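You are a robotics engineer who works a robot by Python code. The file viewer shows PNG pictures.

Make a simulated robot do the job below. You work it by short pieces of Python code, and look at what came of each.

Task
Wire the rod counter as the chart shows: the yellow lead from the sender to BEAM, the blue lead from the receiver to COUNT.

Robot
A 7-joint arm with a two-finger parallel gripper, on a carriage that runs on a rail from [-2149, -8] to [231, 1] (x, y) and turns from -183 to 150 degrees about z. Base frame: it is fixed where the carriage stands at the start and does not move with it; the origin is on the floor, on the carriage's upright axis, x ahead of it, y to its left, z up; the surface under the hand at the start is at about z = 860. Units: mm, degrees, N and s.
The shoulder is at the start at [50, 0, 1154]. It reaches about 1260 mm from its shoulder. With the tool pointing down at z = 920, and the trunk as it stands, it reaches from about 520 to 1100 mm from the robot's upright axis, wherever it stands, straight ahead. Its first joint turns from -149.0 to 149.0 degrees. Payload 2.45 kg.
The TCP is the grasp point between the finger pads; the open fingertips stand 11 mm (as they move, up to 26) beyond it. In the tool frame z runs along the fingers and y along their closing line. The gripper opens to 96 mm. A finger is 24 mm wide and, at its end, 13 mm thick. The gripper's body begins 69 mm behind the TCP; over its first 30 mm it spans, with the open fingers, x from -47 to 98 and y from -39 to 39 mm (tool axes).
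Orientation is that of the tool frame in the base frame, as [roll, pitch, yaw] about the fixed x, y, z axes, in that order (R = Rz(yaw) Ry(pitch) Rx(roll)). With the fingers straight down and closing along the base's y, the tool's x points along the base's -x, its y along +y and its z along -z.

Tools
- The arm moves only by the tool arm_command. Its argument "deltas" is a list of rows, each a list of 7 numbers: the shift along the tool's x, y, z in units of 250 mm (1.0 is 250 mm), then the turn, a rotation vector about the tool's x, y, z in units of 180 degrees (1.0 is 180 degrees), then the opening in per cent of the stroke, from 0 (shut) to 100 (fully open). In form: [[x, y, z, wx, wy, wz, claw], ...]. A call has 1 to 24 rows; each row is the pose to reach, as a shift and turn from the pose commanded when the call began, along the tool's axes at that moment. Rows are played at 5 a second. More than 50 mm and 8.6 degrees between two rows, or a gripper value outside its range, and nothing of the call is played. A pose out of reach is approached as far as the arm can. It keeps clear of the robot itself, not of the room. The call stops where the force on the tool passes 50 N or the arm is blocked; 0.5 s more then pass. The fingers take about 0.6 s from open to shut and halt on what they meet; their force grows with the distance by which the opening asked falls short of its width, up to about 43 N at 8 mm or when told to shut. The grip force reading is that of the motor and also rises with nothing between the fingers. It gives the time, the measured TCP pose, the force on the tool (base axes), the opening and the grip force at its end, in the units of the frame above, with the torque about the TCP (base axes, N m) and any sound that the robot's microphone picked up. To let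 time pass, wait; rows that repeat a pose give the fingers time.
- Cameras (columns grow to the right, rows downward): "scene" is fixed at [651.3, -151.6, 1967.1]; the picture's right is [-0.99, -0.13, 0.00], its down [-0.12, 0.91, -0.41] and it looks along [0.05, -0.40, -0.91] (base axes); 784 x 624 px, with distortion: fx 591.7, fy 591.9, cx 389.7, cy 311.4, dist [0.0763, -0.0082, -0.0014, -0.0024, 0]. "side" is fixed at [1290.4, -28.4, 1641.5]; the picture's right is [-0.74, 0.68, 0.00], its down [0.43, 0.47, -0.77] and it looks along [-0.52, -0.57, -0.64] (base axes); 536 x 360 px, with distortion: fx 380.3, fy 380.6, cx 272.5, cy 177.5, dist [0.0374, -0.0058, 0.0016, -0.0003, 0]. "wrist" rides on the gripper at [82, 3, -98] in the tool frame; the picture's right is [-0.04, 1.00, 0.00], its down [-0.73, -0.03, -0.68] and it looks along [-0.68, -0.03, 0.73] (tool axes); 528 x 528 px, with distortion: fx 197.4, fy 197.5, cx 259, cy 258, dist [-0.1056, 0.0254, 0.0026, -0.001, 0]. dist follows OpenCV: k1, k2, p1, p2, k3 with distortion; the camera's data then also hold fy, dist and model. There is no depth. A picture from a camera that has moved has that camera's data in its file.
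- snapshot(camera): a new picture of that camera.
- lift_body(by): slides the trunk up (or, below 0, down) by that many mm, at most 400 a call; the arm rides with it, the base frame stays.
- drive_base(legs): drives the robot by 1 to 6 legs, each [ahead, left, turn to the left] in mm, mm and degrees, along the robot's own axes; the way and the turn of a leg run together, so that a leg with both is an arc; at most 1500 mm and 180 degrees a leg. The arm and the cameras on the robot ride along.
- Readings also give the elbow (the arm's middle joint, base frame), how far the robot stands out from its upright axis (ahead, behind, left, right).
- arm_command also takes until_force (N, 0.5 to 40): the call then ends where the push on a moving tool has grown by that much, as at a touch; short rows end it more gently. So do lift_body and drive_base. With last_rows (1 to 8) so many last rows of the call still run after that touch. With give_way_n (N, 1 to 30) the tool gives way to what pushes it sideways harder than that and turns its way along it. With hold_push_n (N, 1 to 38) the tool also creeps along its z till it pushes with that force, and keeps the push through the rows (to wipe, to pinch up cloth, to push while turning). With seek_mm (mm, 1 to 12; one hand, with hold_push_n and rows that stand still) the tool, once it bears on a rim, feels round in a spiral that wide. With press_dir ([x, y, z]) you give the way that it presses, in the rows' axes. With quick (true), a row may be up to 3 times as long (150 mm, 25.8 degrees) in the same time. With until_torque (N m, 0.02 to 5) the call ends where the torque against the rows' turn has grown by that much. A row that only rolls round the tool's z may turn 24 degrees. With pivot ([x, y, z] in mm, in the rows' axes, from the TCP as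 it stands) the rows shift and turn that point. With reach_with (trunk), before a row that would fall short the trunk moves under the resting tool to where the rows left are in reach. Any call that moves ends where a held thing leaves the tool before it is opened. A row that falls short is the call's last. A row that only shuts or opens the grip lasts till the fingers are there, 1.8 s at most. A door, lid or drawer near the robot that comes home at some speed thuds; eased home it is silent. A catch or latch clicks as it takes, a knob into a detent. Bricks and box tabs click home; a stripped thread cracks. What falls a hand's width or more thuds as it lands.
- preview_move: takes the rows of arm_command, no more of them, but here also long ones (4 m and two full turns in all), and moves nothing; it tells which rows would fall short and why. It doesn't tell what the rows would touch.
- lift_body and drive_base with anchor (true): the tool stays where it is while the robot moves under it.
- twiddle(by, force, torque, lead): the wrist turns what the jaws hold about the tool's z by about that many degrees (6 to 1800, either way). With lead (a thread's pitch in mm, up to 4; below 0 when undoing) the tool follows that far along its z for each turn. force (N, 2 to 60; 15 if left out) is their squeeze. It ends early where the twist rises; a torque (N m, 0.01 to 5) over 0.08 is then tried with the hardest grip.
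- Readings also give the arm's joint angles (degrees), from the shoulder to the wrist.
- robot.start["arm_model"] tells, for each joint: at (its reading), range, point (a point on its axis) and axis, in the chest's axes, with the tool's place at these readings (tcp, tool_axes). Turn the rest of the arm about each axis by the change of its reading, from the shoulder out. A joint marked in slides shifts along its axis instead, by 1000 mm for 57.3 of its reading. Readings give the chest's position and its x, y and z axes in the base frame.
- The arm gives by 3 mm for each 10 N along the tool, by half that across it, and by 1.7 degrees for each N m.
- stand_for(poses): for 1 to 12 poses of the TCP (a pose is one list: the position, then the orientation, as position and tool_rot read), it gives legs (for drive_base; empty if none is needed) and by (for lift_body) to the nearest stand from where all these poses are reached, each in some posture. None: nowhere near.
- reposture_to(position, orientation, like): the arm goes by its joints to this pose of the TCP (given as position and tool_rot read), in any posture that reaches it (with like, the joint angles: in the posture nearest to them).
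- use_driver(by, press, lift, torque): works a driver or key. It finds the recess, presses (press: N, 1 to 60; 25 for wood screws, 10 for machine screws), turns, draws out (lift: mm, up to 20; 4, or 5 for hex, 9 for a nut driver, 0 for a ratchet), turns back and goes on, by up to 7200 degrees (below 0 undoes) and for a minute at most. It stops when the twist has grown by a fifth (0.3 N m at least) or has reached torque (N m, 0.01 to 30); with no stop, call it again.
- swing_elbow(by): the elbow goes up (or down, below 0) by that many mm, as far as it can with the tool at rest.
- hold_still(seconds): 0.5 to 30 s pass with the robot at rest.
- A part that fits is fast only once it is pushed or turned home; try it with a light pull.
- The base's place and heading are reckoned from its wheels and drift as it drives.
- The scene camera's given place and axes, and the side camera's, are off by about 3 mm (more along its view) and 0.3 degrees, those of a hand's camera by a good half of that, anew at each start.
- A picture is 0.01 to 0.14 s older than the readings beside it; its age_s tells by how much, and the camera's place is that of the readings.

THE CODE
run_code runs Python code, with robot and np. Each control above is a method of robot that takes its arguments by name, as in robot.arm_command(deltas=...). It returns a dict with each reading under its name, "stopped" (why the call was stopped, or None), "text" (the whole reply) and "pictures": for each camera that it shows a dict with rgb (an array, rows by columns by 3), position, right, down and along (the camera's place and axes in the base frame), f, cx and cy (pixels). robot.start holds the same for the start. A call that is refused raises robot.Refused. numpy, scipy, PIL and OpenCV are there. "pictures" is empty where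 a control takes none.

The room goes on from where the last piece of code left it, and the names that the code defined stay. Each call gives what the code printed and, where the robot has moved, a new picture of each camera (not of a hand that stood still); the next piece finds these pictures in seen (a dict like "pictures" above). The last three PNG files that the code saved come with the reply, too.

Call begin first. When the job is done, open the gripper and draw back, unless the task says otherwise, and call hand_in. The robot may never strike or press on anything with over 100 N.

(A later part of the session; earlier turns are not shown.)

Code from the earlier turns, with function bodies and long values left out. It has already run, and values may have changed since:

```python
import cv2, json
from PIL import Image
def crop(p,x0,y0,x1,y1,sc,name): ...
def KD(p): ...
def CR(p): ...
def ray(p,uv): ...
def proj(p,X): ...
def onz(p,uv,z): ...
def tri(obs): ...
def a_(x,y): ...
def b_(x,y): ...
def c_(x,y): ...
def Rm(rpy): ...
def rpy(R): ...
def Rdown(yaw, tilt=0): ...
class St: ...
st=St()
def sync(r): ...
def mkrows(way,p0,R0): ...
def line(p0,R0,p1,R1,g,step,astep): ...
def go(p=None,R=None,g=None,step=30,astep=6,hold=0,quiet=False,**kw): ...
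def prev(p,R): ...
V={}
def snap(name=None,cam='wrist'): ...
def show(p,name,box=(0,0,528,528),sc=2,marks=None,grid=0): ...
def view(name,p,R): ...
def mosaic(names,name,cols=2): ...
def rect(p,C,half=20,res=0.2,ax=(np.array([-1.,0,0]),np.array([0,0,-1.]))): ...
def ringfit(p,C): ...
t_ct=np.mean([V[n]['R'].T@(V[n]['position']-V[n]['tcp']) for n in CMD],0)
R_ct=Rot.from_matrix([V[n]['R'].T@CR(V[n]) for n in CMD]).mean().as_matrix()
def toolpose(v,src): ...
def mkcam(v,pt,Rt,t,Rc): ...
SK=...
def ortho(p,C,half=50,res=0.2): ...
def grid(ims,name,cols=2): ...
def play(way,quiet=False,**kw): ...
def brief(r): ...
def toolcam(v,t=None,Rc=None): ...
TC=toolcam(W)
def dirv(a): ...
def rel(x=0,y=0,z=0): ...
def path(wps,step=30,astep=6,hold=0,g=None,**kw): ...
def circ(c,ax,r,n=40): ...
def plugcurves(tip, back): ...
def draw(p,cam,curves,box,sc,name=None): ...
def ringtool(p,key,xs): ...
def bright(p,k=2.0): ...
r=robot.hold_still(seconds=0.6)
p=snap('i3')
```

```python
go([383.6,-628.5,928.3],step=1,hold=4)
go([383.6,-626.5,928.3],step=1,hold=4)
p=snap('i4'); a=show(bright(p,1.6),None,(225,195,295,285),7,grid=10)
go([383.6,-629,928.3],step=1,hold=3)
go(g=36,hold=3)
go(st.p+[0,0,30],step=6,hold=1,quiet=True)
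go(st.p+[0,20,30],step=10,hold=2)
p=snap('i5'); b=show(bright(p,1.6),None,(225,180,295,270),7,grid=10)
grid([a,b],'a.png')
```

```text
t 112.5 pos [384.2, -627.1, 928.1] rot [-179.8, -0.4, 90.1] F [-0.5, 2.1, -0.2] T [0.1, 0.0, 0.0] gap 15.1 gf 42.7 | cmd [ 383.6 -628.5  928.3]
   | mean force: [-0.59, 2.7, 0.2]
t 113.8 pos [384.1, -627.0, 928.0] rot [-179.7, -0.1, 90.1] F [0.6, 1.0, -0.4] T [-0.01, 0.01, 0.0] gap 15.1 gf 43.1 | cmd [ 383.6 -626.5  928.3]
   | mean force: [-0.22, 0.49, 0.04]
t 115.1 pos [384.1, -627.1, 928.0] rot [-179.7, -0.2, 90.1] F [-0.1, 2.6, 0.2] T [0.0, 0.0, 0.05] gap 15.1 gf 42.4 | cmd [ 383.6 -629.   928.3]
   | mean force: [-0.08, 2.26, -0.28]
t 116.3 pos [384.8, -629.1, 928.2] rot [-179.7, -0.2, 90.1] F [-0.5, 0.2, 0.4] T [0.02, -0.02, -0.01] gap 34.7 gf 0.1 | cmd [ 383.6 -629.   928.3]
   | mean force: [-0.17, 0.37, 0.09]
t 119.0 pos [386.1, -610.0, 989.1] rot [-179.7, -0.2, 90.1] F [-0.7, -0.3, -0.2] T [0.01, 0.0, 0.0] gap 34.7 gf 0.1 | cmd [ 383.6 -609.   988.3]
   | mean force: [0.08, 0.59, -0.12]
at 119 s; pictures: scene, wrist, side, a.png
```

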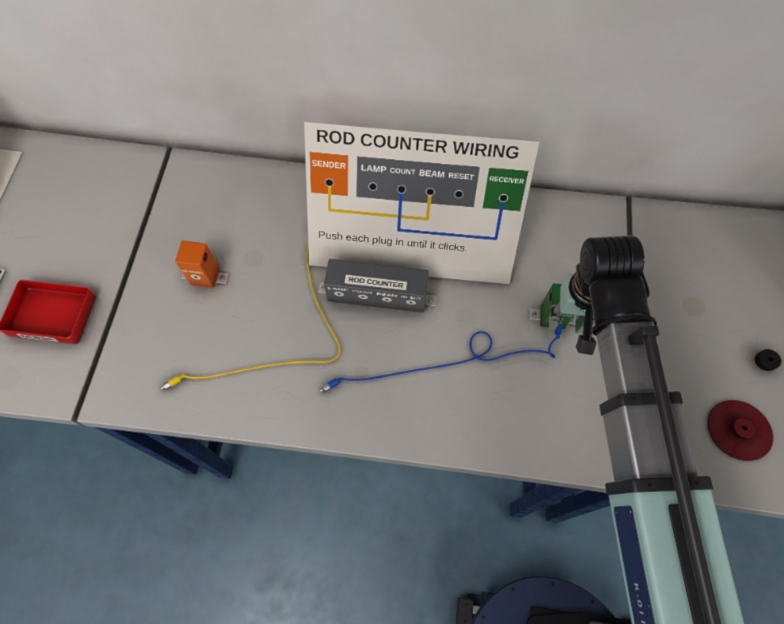

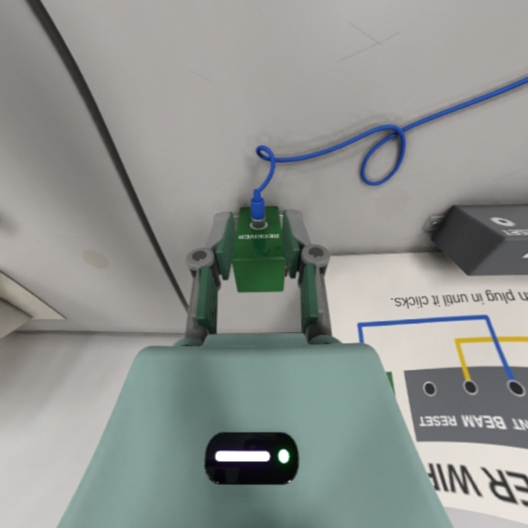

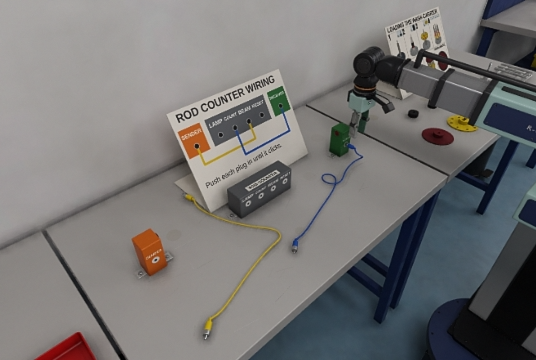

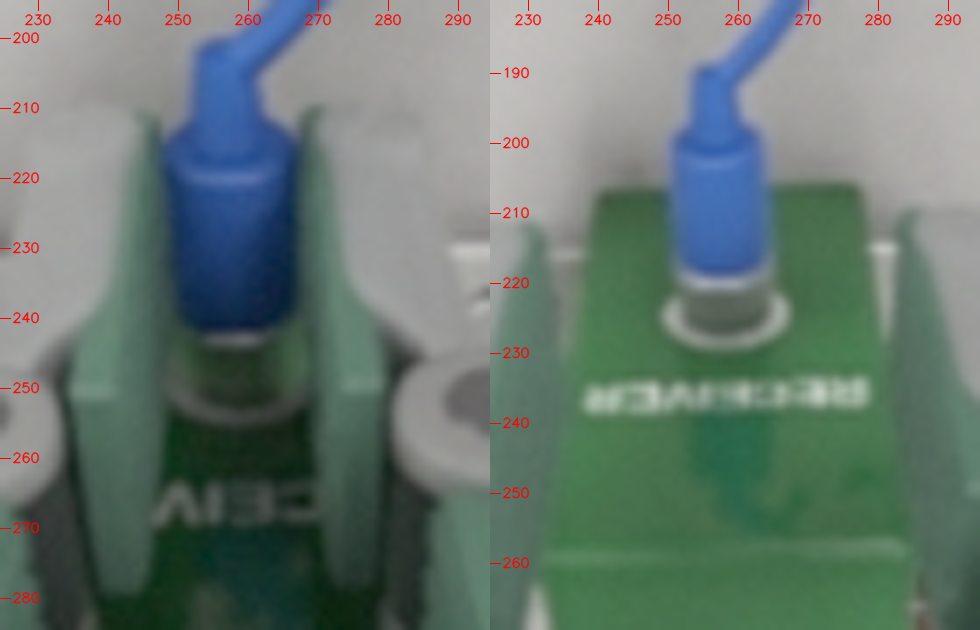

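```python
def colmask(im,col):
    f=im.astype(float); R_,G_,B_=f[...,0],f[...,1],f[...,2]; s_=f.sum(2)+20
    if col=='b': return np.clip(((B_-R_)/s_-0.08)/0.2,0,1)
    return np.clip((((R_+G_)/2-B_)/s_-0.08)/0.2,0,1)
def hullmask(cam,tip,back,box,sc=6):
    x0,y0,x1,y1=box; M=np.zeros(((y1-y0)*sc,(x1-x0)*sc),np.uint8)
    for (s0,r0),(s1,r1) in [((18,6.7),(38,6.7)),((38,3.4),(46,2.8))]:
        uv=proj(cam,np.vstack([circ(tip+back*s0,back,r0,24),circ(tip+back*s1,back,r1,24)]))
        q=(((uv-[x0,y0]+.5)*sc-.5)*16).round().astype(np.int32)
        cv2.fillConvexPoly(M,cv2.convexHull(q),255,cv2.LINE_AA,4)
    return cv2.GaussianBlur(cv2.resize(M.astype(np.float32)/255,(x1-x0,y1-y0),interpolation=cv2.INTER_AREA),(0,0),0.6)
from scipy.optimize import minimize
def fitplug(p,col,tip0,h0,z=866.8,cam=None,name='a.png',rng=8):
    cam=cam or p
    c=proj(cam,np.array([tip0[0],tip0[1],z])-28*dirv(h0))[0].astype(int); box=(max(c[0]-50,0),max(c[1]-50,0),min(c[0]+50,528),min(c[1]+50,528))
    m=colmask(p['rgb'][box[1]:box[3],box[0]:box[2]],col)
    def cost(x):
        t=np.array([x[0],x[1],z])+28*dirv(x[2])
        return ((hullmask(cam,t,-dirv(x[2]),box)-m)**2).sum()
    c0=np.array([tip0[0],tip0[1],0])-28*dirv(h0)
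    best=min(((cost([c0[0]+a,c0[1]+b,h0]),a,b) for a in np.linspace(-rng,rng,5) for b in np.linspace(-rng,rng,5)))
    x0=np.array([c0[0]+best[1],c0[1]+best[2],h0])
    for _ in range(2):
        f=minimize(cost,x0,method='Nelder-Mead',options=dict(initial_simplex=np.vstack([x0,x0+np.diag([2,2,6])]),xatol=0.03,fatol=0.02)); x0=f.x
    h=f.x[2]; t=np.array([f.x[0],f.x[1],z])+28*dirv(h)
    im=draw(p,cam,plugcurves(t,-dirv(h)),box,7,name)
    return t,h,im
A=snap('sc5','scene'); print(onz(A,(321.5,391),867),onz(A,(341,378),867))
go([600,-520,990],Rdown(150),quiet=True)
go([835,-445,960],Rdown(218),quiet=True)
view('b3',[835,-445,920],Rdown(218))
show(V['b3'],'b.png')
```

```text
[ 823.36 -453.7   867.  ] [ 790.74 -484.12  867.  ]
b3 [836.4, -445.0, 922.8] [-180.0, 0.1, -141.9]
at 126 s; pictures: scene, wrist, side, b.png
```

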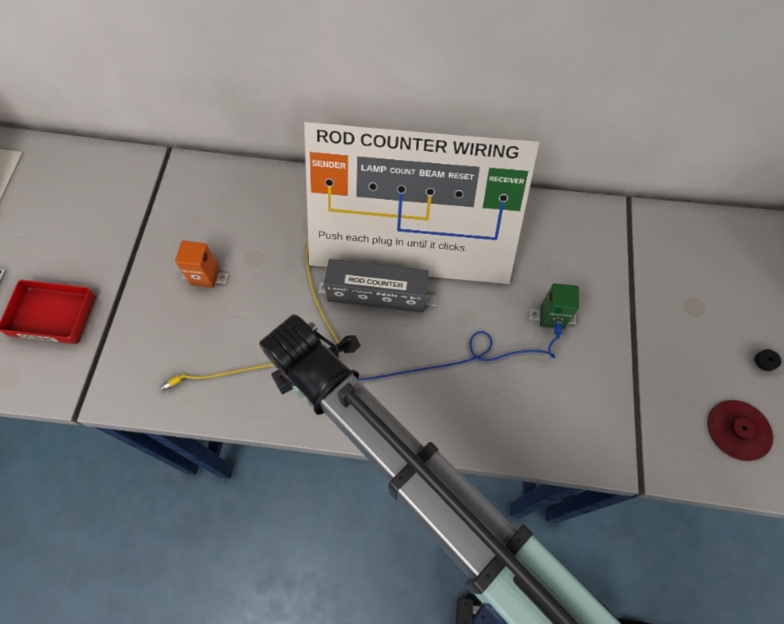

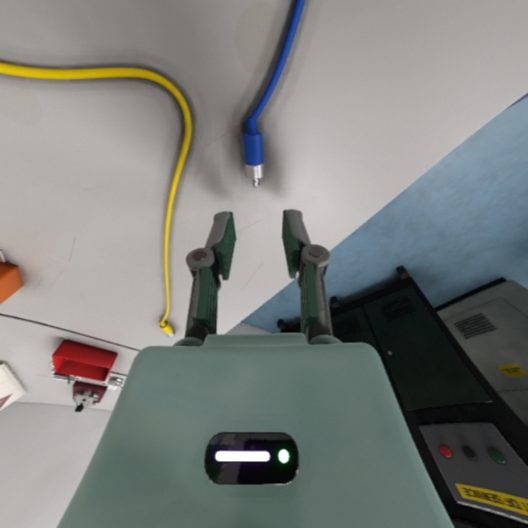

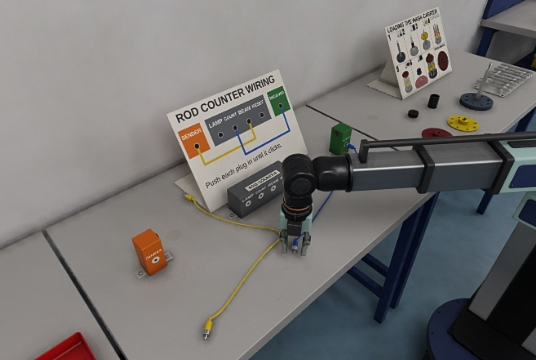

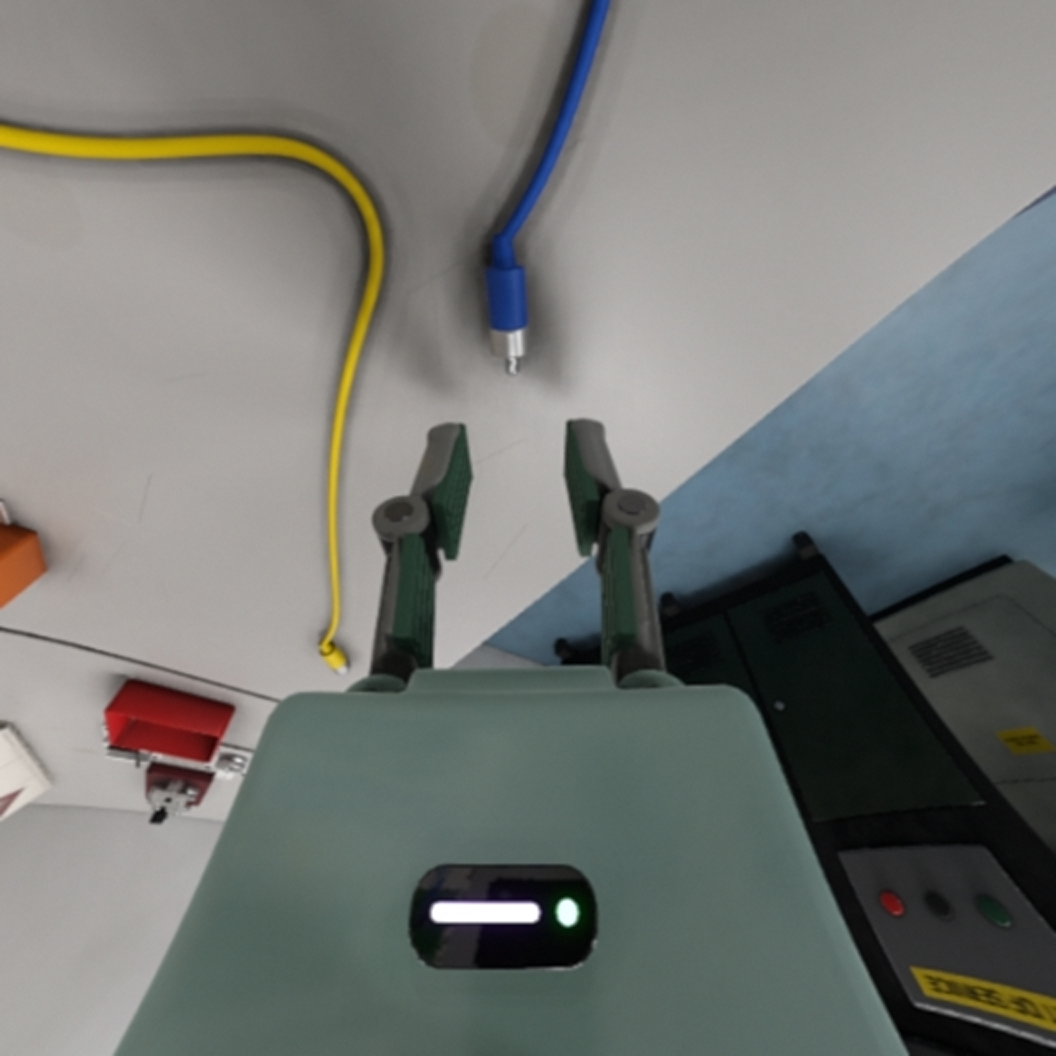

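```python
t,h,a=fitplug(V['b3'],'b',onz(V['b3'],(256.5,186),866.8),39,name=None); print(t,h)
G=t-28*dirv(h)
go([G[0],G[1],903],Rdown(h+180),g=27,step=8,hold=3)
p=snap('h5')
# fit in the frame of the commanded pose, so that the correction is relative
cam=mkcam(p,st.p,st.R,t_ct,R_ct)
t2,h2,b=fitplug(p,'b',t,h,cam=cam,name=None); print(t2,h2, st.R.T@(t2-st.p))
grid([a,b],'a.png')
```

```text
[ 821.65 -458.79  866.8 ] 40.02468630777034
t 127.7 pos [801.0, -475.0, 902.9] rot [-180.0, 0.1, -139.8] F [-0.6, 0.1, 0.6] T [0.01, 0.0, -0.02] gap 25.6 gf 0.0 | cmd [ 800.21 -476.8   903.  ]
   | mean force: [-0.26, -0.11, -0.16]
[ 819.72 -459.96  866.8 ] 38.59165716699299 [-25.77   0.35  36.2 ]
at 128 s; pictures: scene, wrist, side, a.png
```

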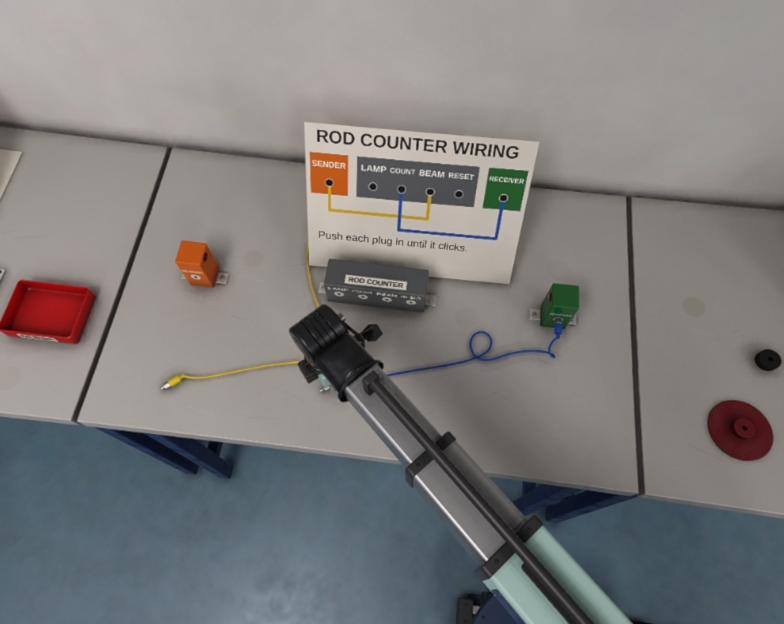

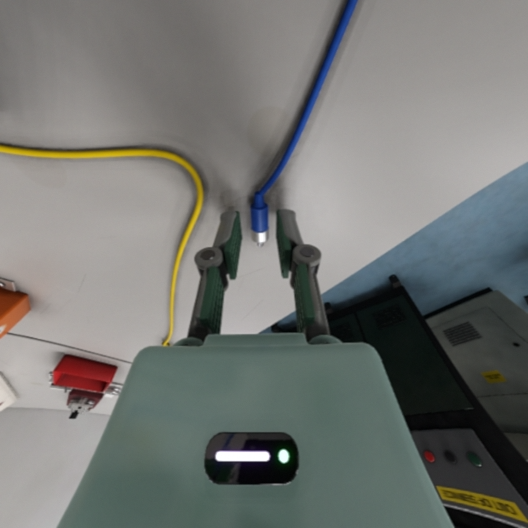

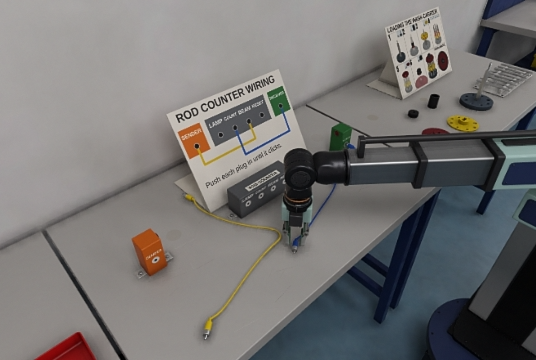

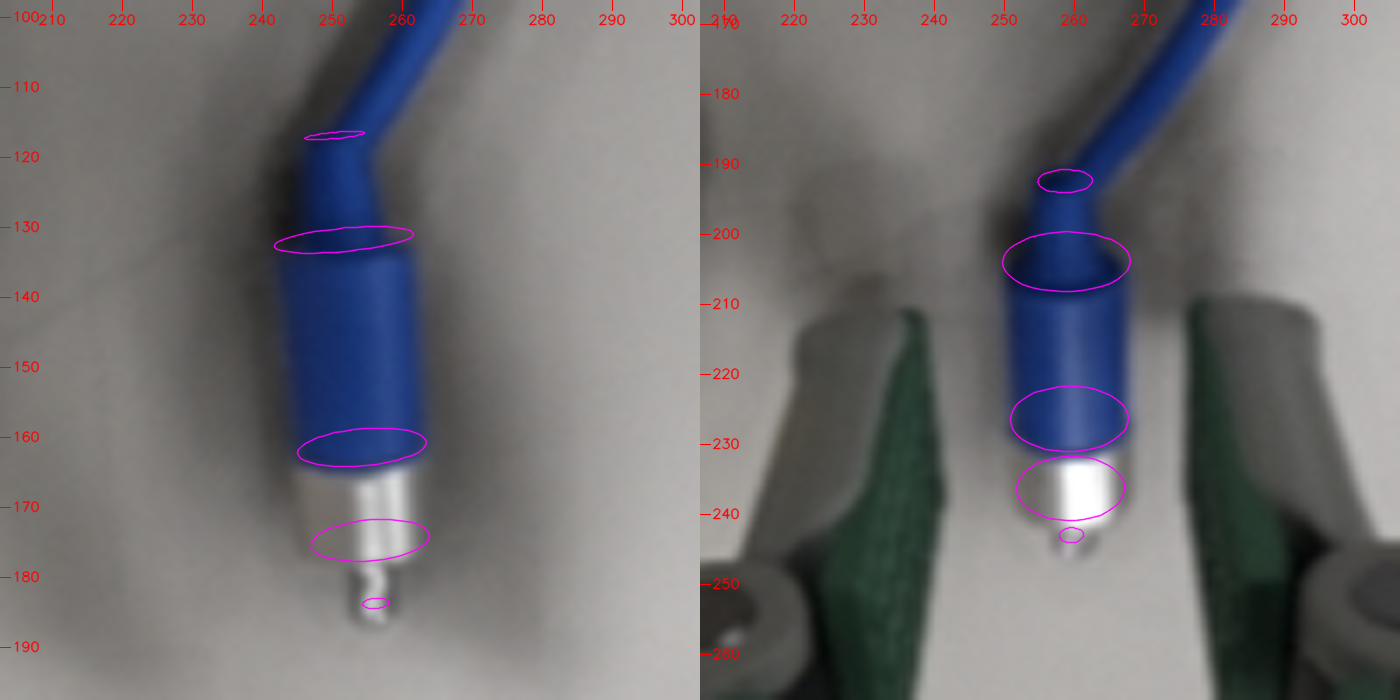

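```python
q=rel(1.5,0.6,0)
go(q,Rdown(219.3),quiet=True)
r=go([q[0],q[1],887.8],step=1.5,until_force=3,hold=2)
zg=r['position'][2]
p=snap('h6'); a=show(p,None,(220,180,300,270),7,grid=10)
go(g=0,hold=4)
go(st.p+[0,0,20],step=4,hold=2)
p=snap('h7'); b=draw(p,TC,plugcurves(np.array([-27.2,0.3,21.]),np.array([1.,0,0])),(220,180,300,270),7)
grid([a,b],'a.png')
```

```text
t 131.0 pos [798.6, -477.4, 887.6] rot [-180.0, 0.2, -140.4] F [0.5, -0.9, -0.1] T [-0.02, 0.02, 0.0] gap 25.6 gf 0.0 | cmd [ 798.68 -477.3   887.8 ]
   | mean force: [0.32, -0.28, 0.28]
t 132.6 pos [798.2, -477.8, 886.9] rot [-180.0, 0.2, -140.4] F [-0.5, -0.1, -0.1] T [0.01, 0.01, 0.01] gap 14.0 gf 42.6 | cmd [ 798.68 -477.3   887.8 ]
   | mean force: [-0.11, -0.11, 0.21]
t 134.1 pos [798.3, -476.4, 908.6] rot [-180.0, 0.2, -140.4] F [-0.2, 0.6, -0.8] T [0.03, -0.02, -0.01] gap 14.0 gf 42.4 | cmd [ 798.68 -477.3   907.8 ]
   | mean force: [0.09, -0.15, 0.62]
at 134 s; pictures: scene, wrist, side, a.png
```

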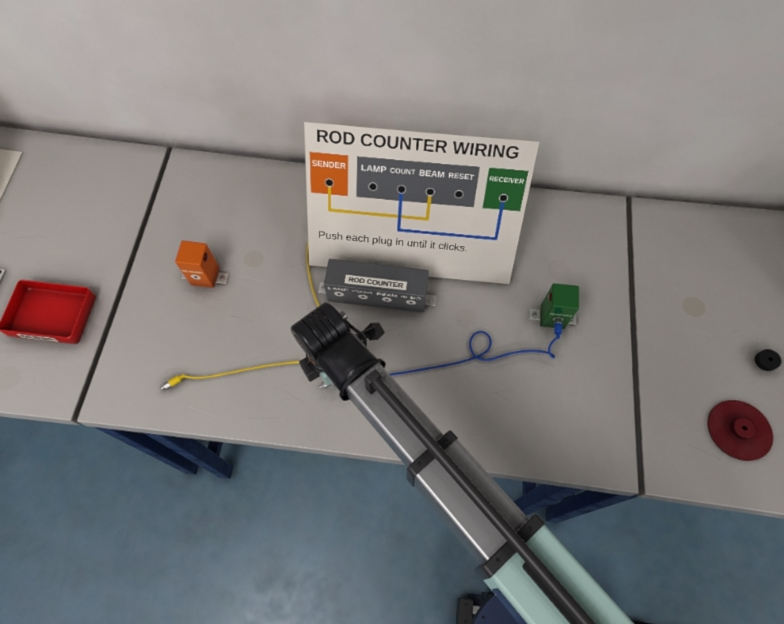

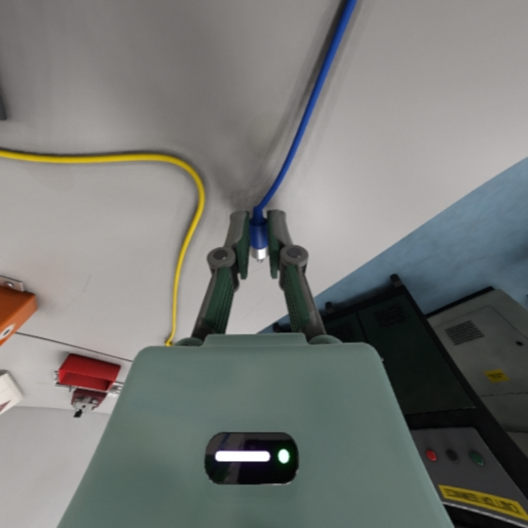

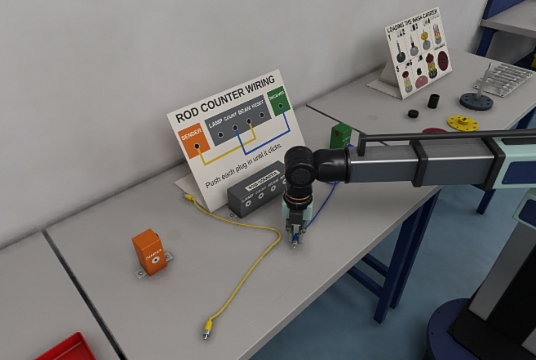

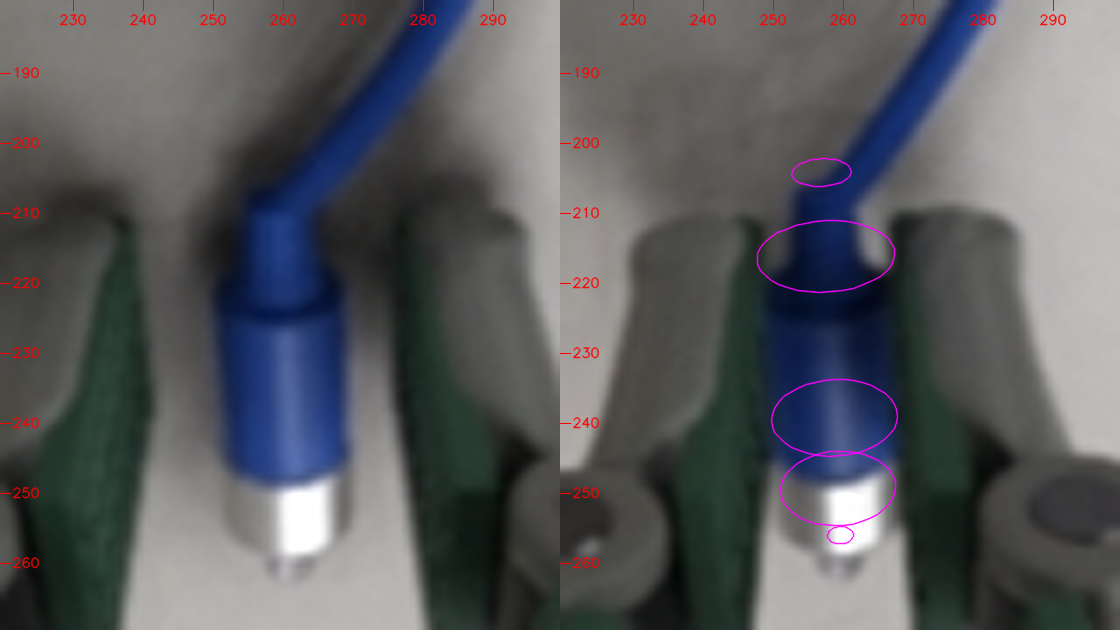

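```python
def fithand(p,col,z,x0=-29):
    box=(235,205,283,262)
    m=colmask(p['rgb'][box[1]:box[3],box[0]:box[2]],col)
    f=minimize(lambda x:((hullmask(TC,np.array([x[0],x[1],z]),np.array([1.,0,0]),box)-m)**2).sum(),[x0,0],method='Nelder-Mead',options=dict(initial_simplex=[[x0,0],[x0+2,0],[x0,1]],xatol=0.03,fatol=0.02))
    return f.x
print('first plug',fithand(V['i0'],'b',23.3),'second',fithand(V['h7'],'b',20.5))
path([([790,-500,925.4],Rdown(195)),([772,-560,925.4],Rdown(120)),([768.3,-597,925.4],Rdown(90.2))],step=12,astep=5,hold=3)
p=snap('j0'); print(fithand(p,'b',20.5))
X,uv,rad,e,im=ringfit(p,SK['count']); print(X,uv,rad,e)
o,d=ray(TC,uv); xs=SK['count'][1]-st.last['position'][1]; print('ring in tool',o+d*(xs-o[0])/d[0])
show(p,'a.png',(200,180,320,320),7,grid=10,marks=[uv])
```

```text
first plug [-26.76  -0.19] second [-30.08   0.13]
t 140.4 pos [769.7, -597.6, 926.1] rot [179.9, 0.0, 90.6] F [0.7, 0.2, 0.1] T [0.01, 0.02, 0.0] gap 14.0 gf 42.8 | cmd [ 768.3 -597.   925.4]
   | mean force: [0.35, -0.15, -0.26]
[-29.62  -0.02]
[ 767.76 -647.7   903.97] [258.   274.66] 9.81913802797408 0.09248488108098736
ring in tool [-50.1   -2.03  22.1 ]
at 140 s; pictures: scene, wrist, side, a.png
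```

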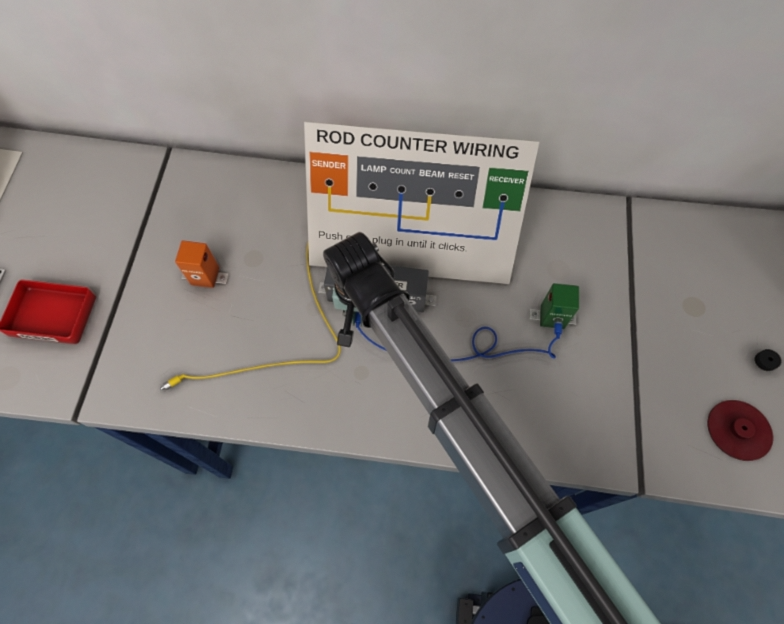

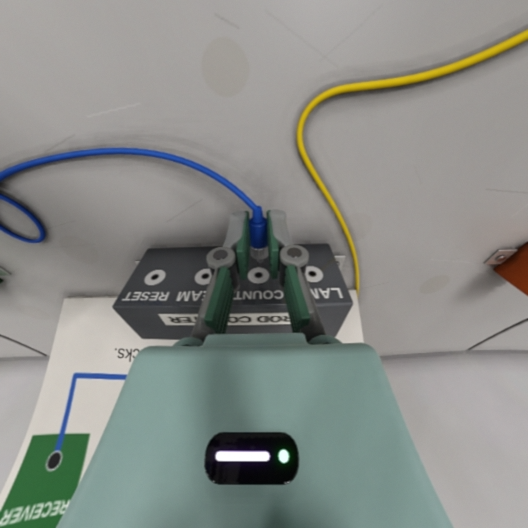

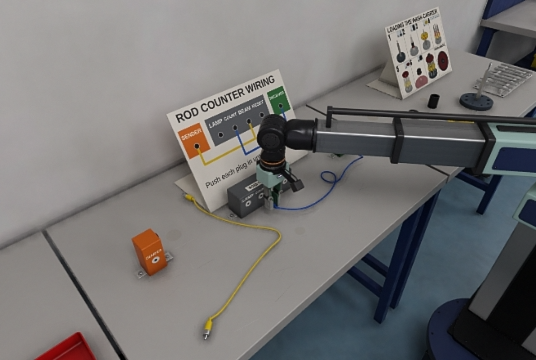

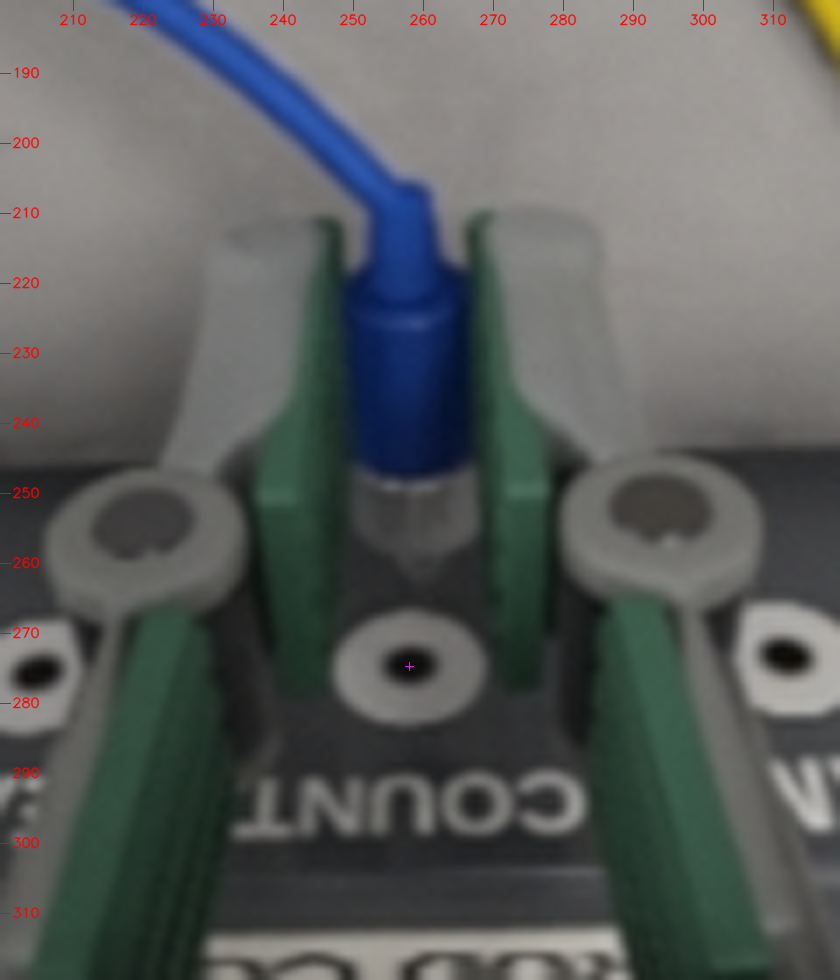

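```python
go([766.6,-611,924.7],step=4,hold=3)
p=snap('j1'); show(bright(p,1.5),'a.png',(230,220,290,290),12,grid=10,marks=proj(TC,[[x,0,20.5] for x in (-30,-36,-42)]))
```

```text
t 141.9 pos [767.5, -611.4, 922.6] rot [179.9, 0.1, 90.6] F [-0.7, -0.1, -0.2] T [-0.01, -0.02, 0.03] gap 14.0 gf 42.4 | cmd [ 766.6 -611.   924.7]
   | mean force: [0.01, -0.1, -0.53]
at 142 s; pictures: scene, wrist, side, a.png
```

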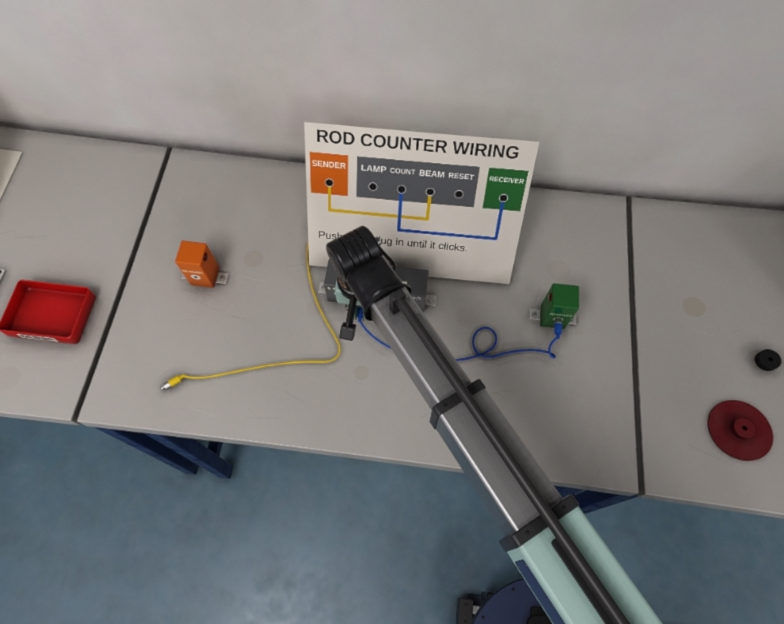

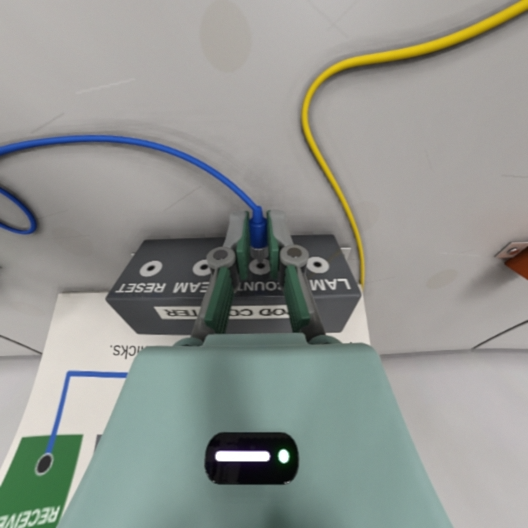

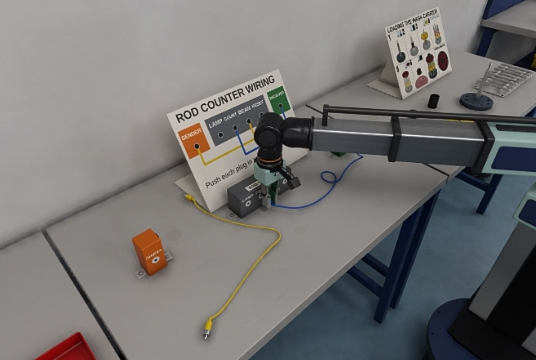

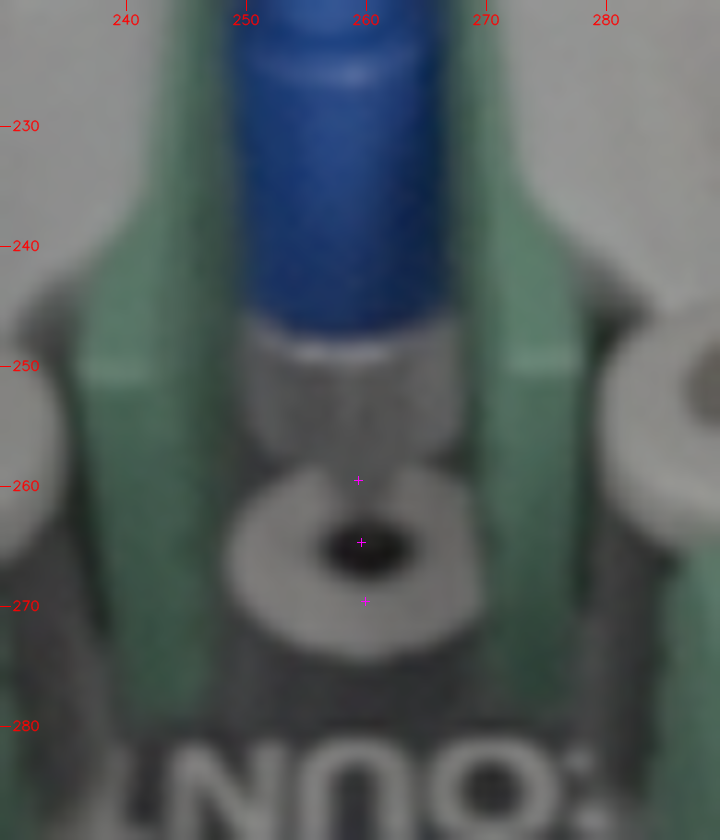

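```python
go([766.8,-614,925.4],step=1,quiet=True)
r=go([766.8,-628.4,925.4],step=0.6,until_force=14)
r=robot.hold_still(seconds=0.6);brief(r);st.last=r
p=snap('j2'); show(bright(p,1.6),'b.png',(225,195,295,285),10,grid=10)
```

```text
t 148.1 pos [766.6, -624.0, 925.3] rot [179.8, -0.8, 90.6] F [-1.1, 11.0, -2.8] T [0.31, 0.03, -0.05] gap 14.0 gf 42.2 | cmd [ 766.8 -628.4  925.4]
   | heard: snap
t 148.7 pos [766.6, -624.1, 925.3] rot [179.8, -0.9, 90.6] F [-0.6, 11.8, -3.1] T [0.3, 0.02, -0.01] gap 14.0 gf 42.8 | cmd [ 766.8 -628.4  925.4]
   | mean force: [0.07, 11.35, -2.81]
at 149 s; pictures: scene, wrist, side, b.png
```

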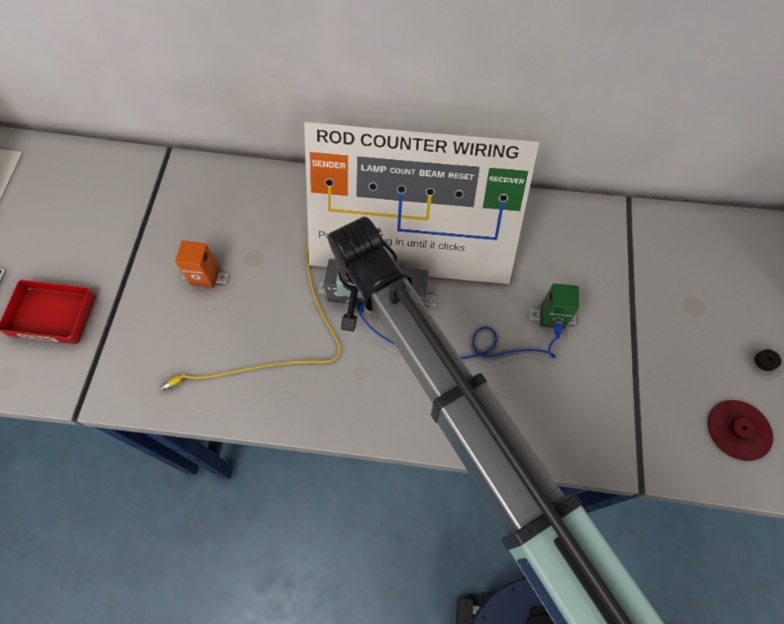

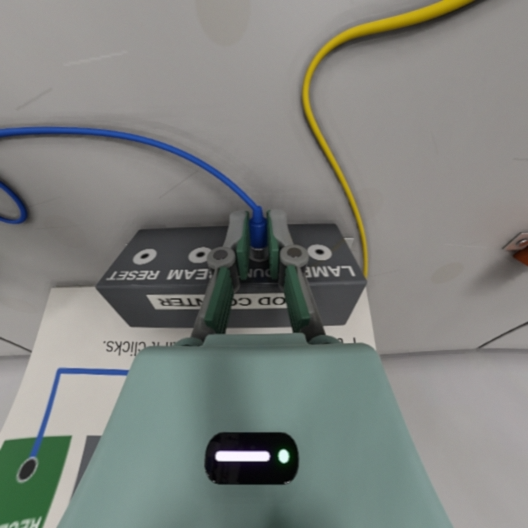

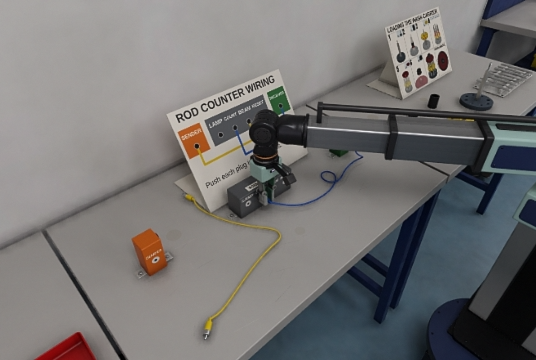

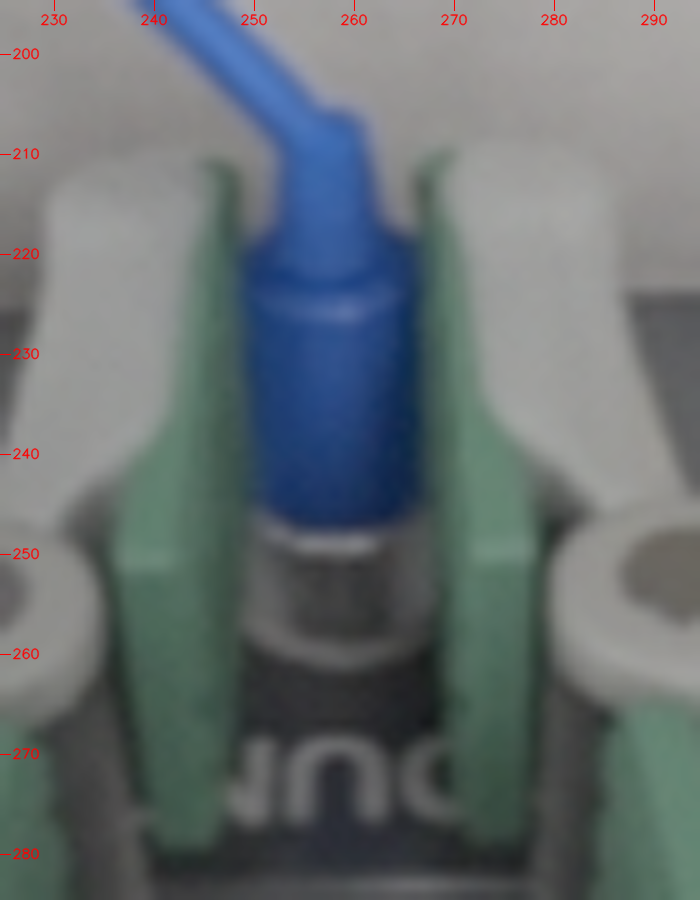

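```python
go([766.8,-623,925.0],step=1,hold=4)
go([766.8,-621.5,925.0],step=0.5,hold=4)
p=snap('j3'); a=show(bright(p,1.6),None,(225,195,295,285),7,grid=10)
go([766.8,-626,925.0],step=1,hold=3)
go([766.8,-624.2,925.0],step=1,hold=1,quiet=True)
go(g=32,hold=3)
go(st.p+[0,0,30],step=6,hold=1,quiet=True)
go(st.p+[0,20,30],step=10,hold=2)
p=snap('j4'); b=show(bright(p,1.6),None,(225,180,295,270),7,grid=10)
grid([a,b],'a.png')
```

```text
t 150.8 pos [766.9, -623.8, 925.0] rot [-179.9, -0.2, 90.3] F [-3.2, -1.1, -2.6] T [0.07, 0.03, -0.09] gap 14.0 gf 42.9 | cmd [ 766.8 -623.   925. ]
   | mean force: [-2.55, -1.91, -2.82]
t 152.3 pos [766.9, -623.7, 924.9] rot [-180.0, 0.0, 90.4] F [-3.1, -4.7, -2.6] T [0.0, 0.05, -0.05] gap 14.0 gf 43.0 | cmd [ 766.8 -621.5  925. ]
   | mean force: [-2.48, -5.79, -2.68]
t 154.0 pos [766.8, -623.9, 925.1] rot [180.0, -0.4, 90.5] F [-1.4, 3.1, -1.8] T [0.08, 0.04, 0.0] gap 14.0 gf 43.0 | cmd [ 766.8 -626.   925. ]
   | mean force: [-1.4, 1.91, -2.49]
t 155.9 pos [766.8, -623.8, 925.0] rot [-180.0, -0.4, 90.4] F [0.5, 0.4, 0.0] T [-0.01, -0.01, 0.0] gap 30.5 gf 0.1 | cmd [ 766.8 -624.2  925. ]
   | mean force: [-0.27, 0.24, -0.3]
t 158.6 pos [767.1, -604.8, 984.5] rot [-180.0, -0.3, 90.4] F [-0.2, 0.6, -0.7] T [0.04, -0.01, 0.01] gap 30.5 gf 0.1 | cmd [ 766.8 -604.2  985. ]
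   | mean force: [0.4, 0.25, 0.29]
at 159 s; pictures: scene, wrist, side, a.png
```

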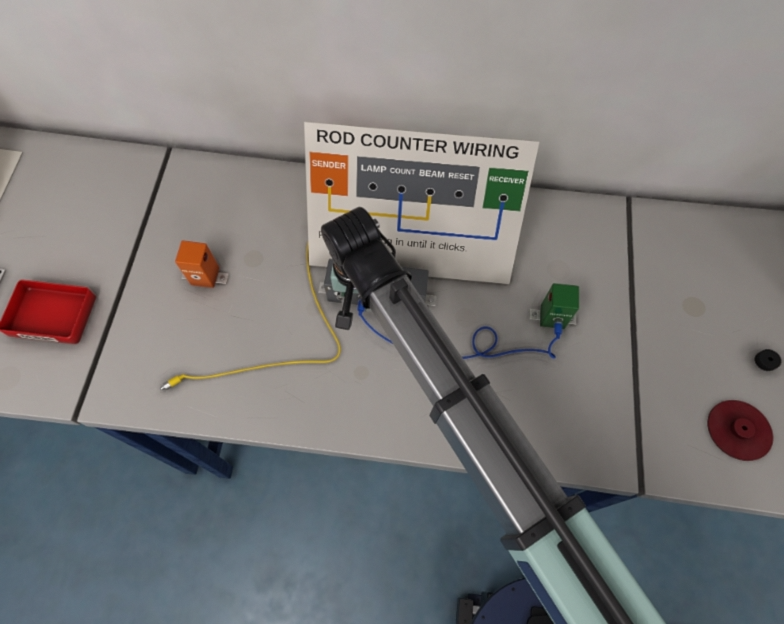

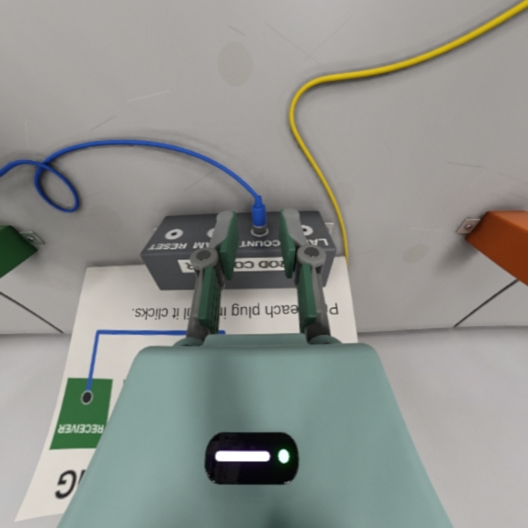

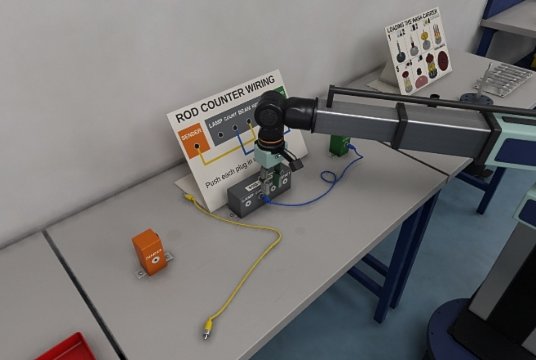

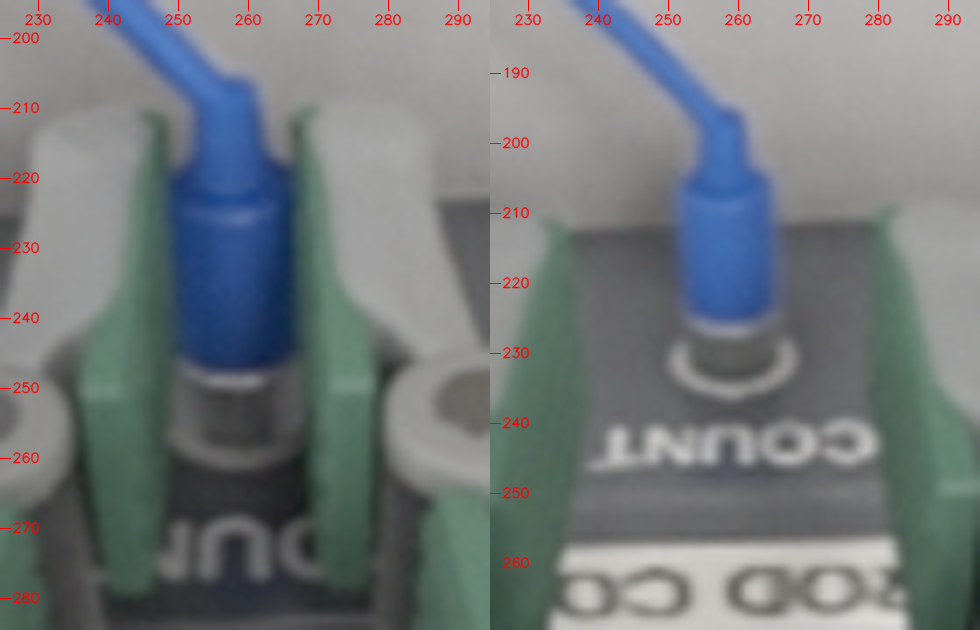

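```python
A=snap('sc6','scene'); t0=onz(A,(162,389),867); n0=onz(A,(182,376),867); print(t0,n0)
h0=np.degrees(np.arctan2(*(t0-n0)[1::-1])); print(h0)
path([([850,-540,990],Rdown(120)),([1110,-425,970],Rdown(h0+180))],quiet=True)
view('y3',t0+8*dirv(h0)+[0,0,53],Rdown(h0+180))
t,h,a=fitplug(V['y3'],'y',t0,h0,name='a.png'); print(t,h)
```

```text
[1122.67 -419.15  867.  ] [1092.92 -448.87  867.  ]
44.97957948437256
y3 [1127.7, -410.5, 919.9] [179.8, -0.1, -134.7]
[1119.96 -425.41  866.8 ] 43.56632561024222
at 165 s; pictures: scene, wrist, side, a.png
```

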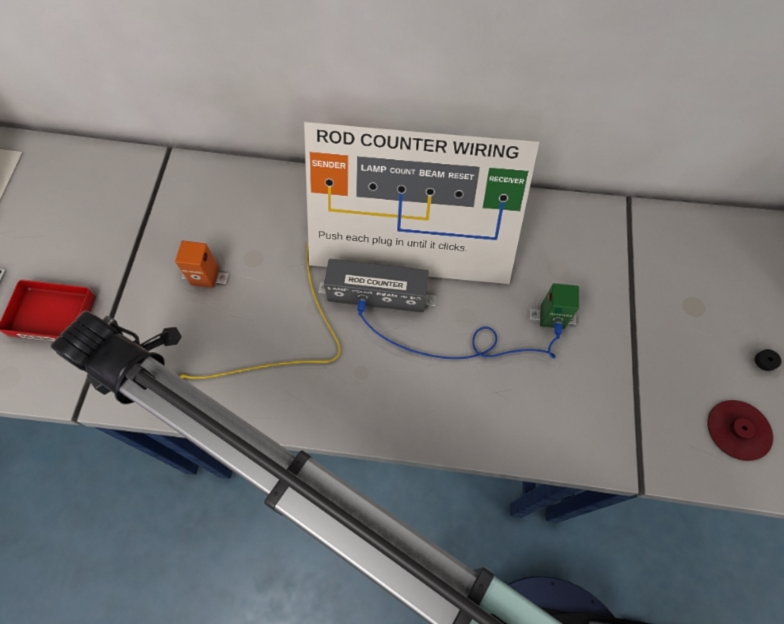

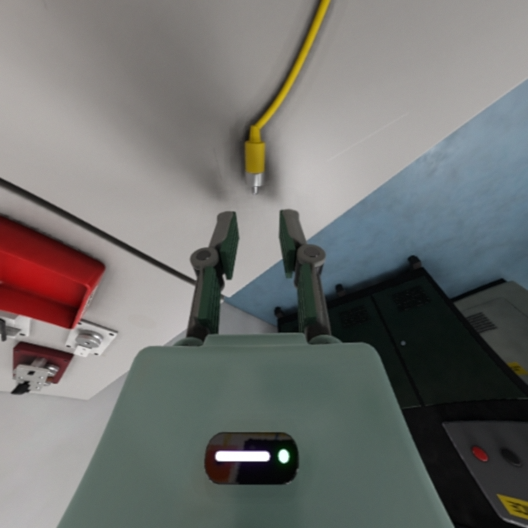

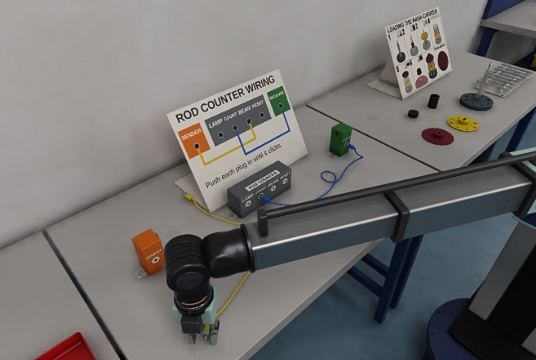

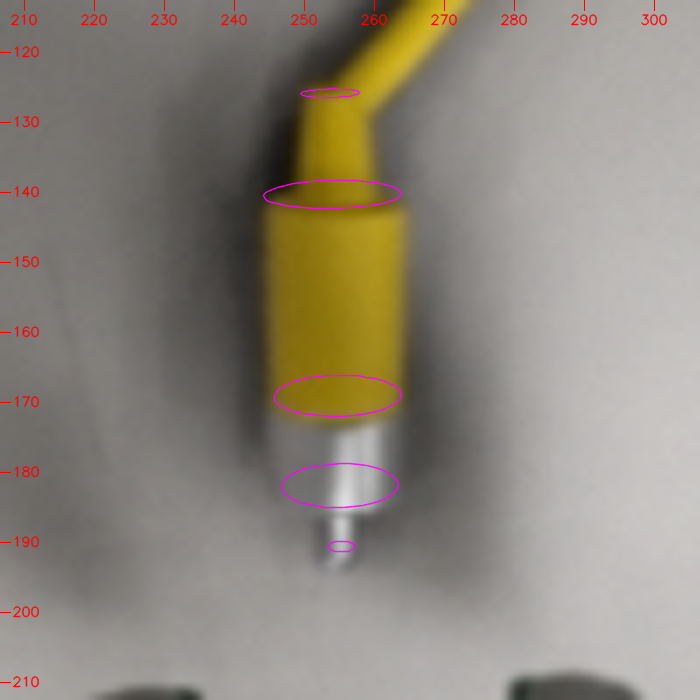

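```python
def pick(t,h,col,tag):
    G=t-27.5*dirv(h)
    go([G[0],G[1],903],Rdown(h+180),g=27,step=8,hold=3)
    p=snap(tag+'a'); cam=mkcam(p,st.p,st.R,t_ct,R_ct)
    t2,h2,b=fitplug(p,col,t,h,cam=cam,name=None,rng=3); e=st.R.T@(t2-28*dirv(h2)-st.p); print('body centre in tool',e,'heading',h,h2)
    if abs(e[0])>5 or abs(e[1])>4 or abs(h2-h)>8:
        Image.fromarray(b).save('a.png'); print('not as expected'); return None
    q=rel(e[0]-0.5,e[1],0)
    go(q,Rdown((h+h2)/2+180),quiet=True)
    r=go([q[0],q[1],887.8],step=1.5,until_force=3,hold=2)
    if r['stopped']: return None
    z1=r['position'][2]
    r=go(g=0,hold=4); z2=r['position'][2]
    go(st.p+[0,0,20],step=4,hold=2)
    p=snap(tag+'b'); zz=(887.8+z1+z2)/3-866.8; f=fithand(p,col,zz); print('in hand',f,zz)
    c=draw(p,TC,plugcurves(np.array([f[0],f[1],zz]),np.array([1.,0,0])),(210,180,310,280),7)
    grid([b,c],'a.png'); return f[0],f[1],zz
H=pick(t,h,'y','k')
```

```text
t 166.4 pos [1099.5, -443.3, 901.4] rot [179.9, 0.0, -136.2] F [-0.3, -0.4, -0.5] T [0.05, -0.03, 0.0] gap 26.5 gf 0.1 | cmd [1100.04 -444.36  903.  ]
   | mean force: [-0.07, -0.53, 0.15]
body centre in tool [-0.81  0.82 36.2 ] heading 43.56632561024222 41.06028845555417
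t 169.7 pos [1101.0, -440.1, 888.7] rot [179.8, 0.0, -137.3] F [0.9, 0.0, 0.3] T [0.02, -0.04, 0.01] gap 26.5 gf 0.1 | cmd [1100.42 -442.87  887.8 ]
   | mean force: [0.08, -0.06, -0.21]
t 171.3 pos [1101.0, -440.1, 888.7] rot [179.8, 0.0, -137.3] F [1.0, -0.6, 0.8] T [0.01, 0.01, 0.01] gap 14.6 gf 42.8 | cmd [1100.42 -442.87  887.8 ]
   | mean force: [0.05, -0.07, -0.07]
t 172.8 pos [1098.8, -441.4, 908.4] rot [179.8, 0.0, -137.3] F [-0.9, -0.4, -0.2] T [-0.03, -0.01, 0.02] gap 14.6 gf 43.2 | cmd [1100.42 -442.87  907.8 ]
   | mean force: [-0.26, 0.14, -0.03]
in hand [-26.74   0.02] 21.600000000000023
at 173 s; pictures: scene, wrist, side, a.png
```

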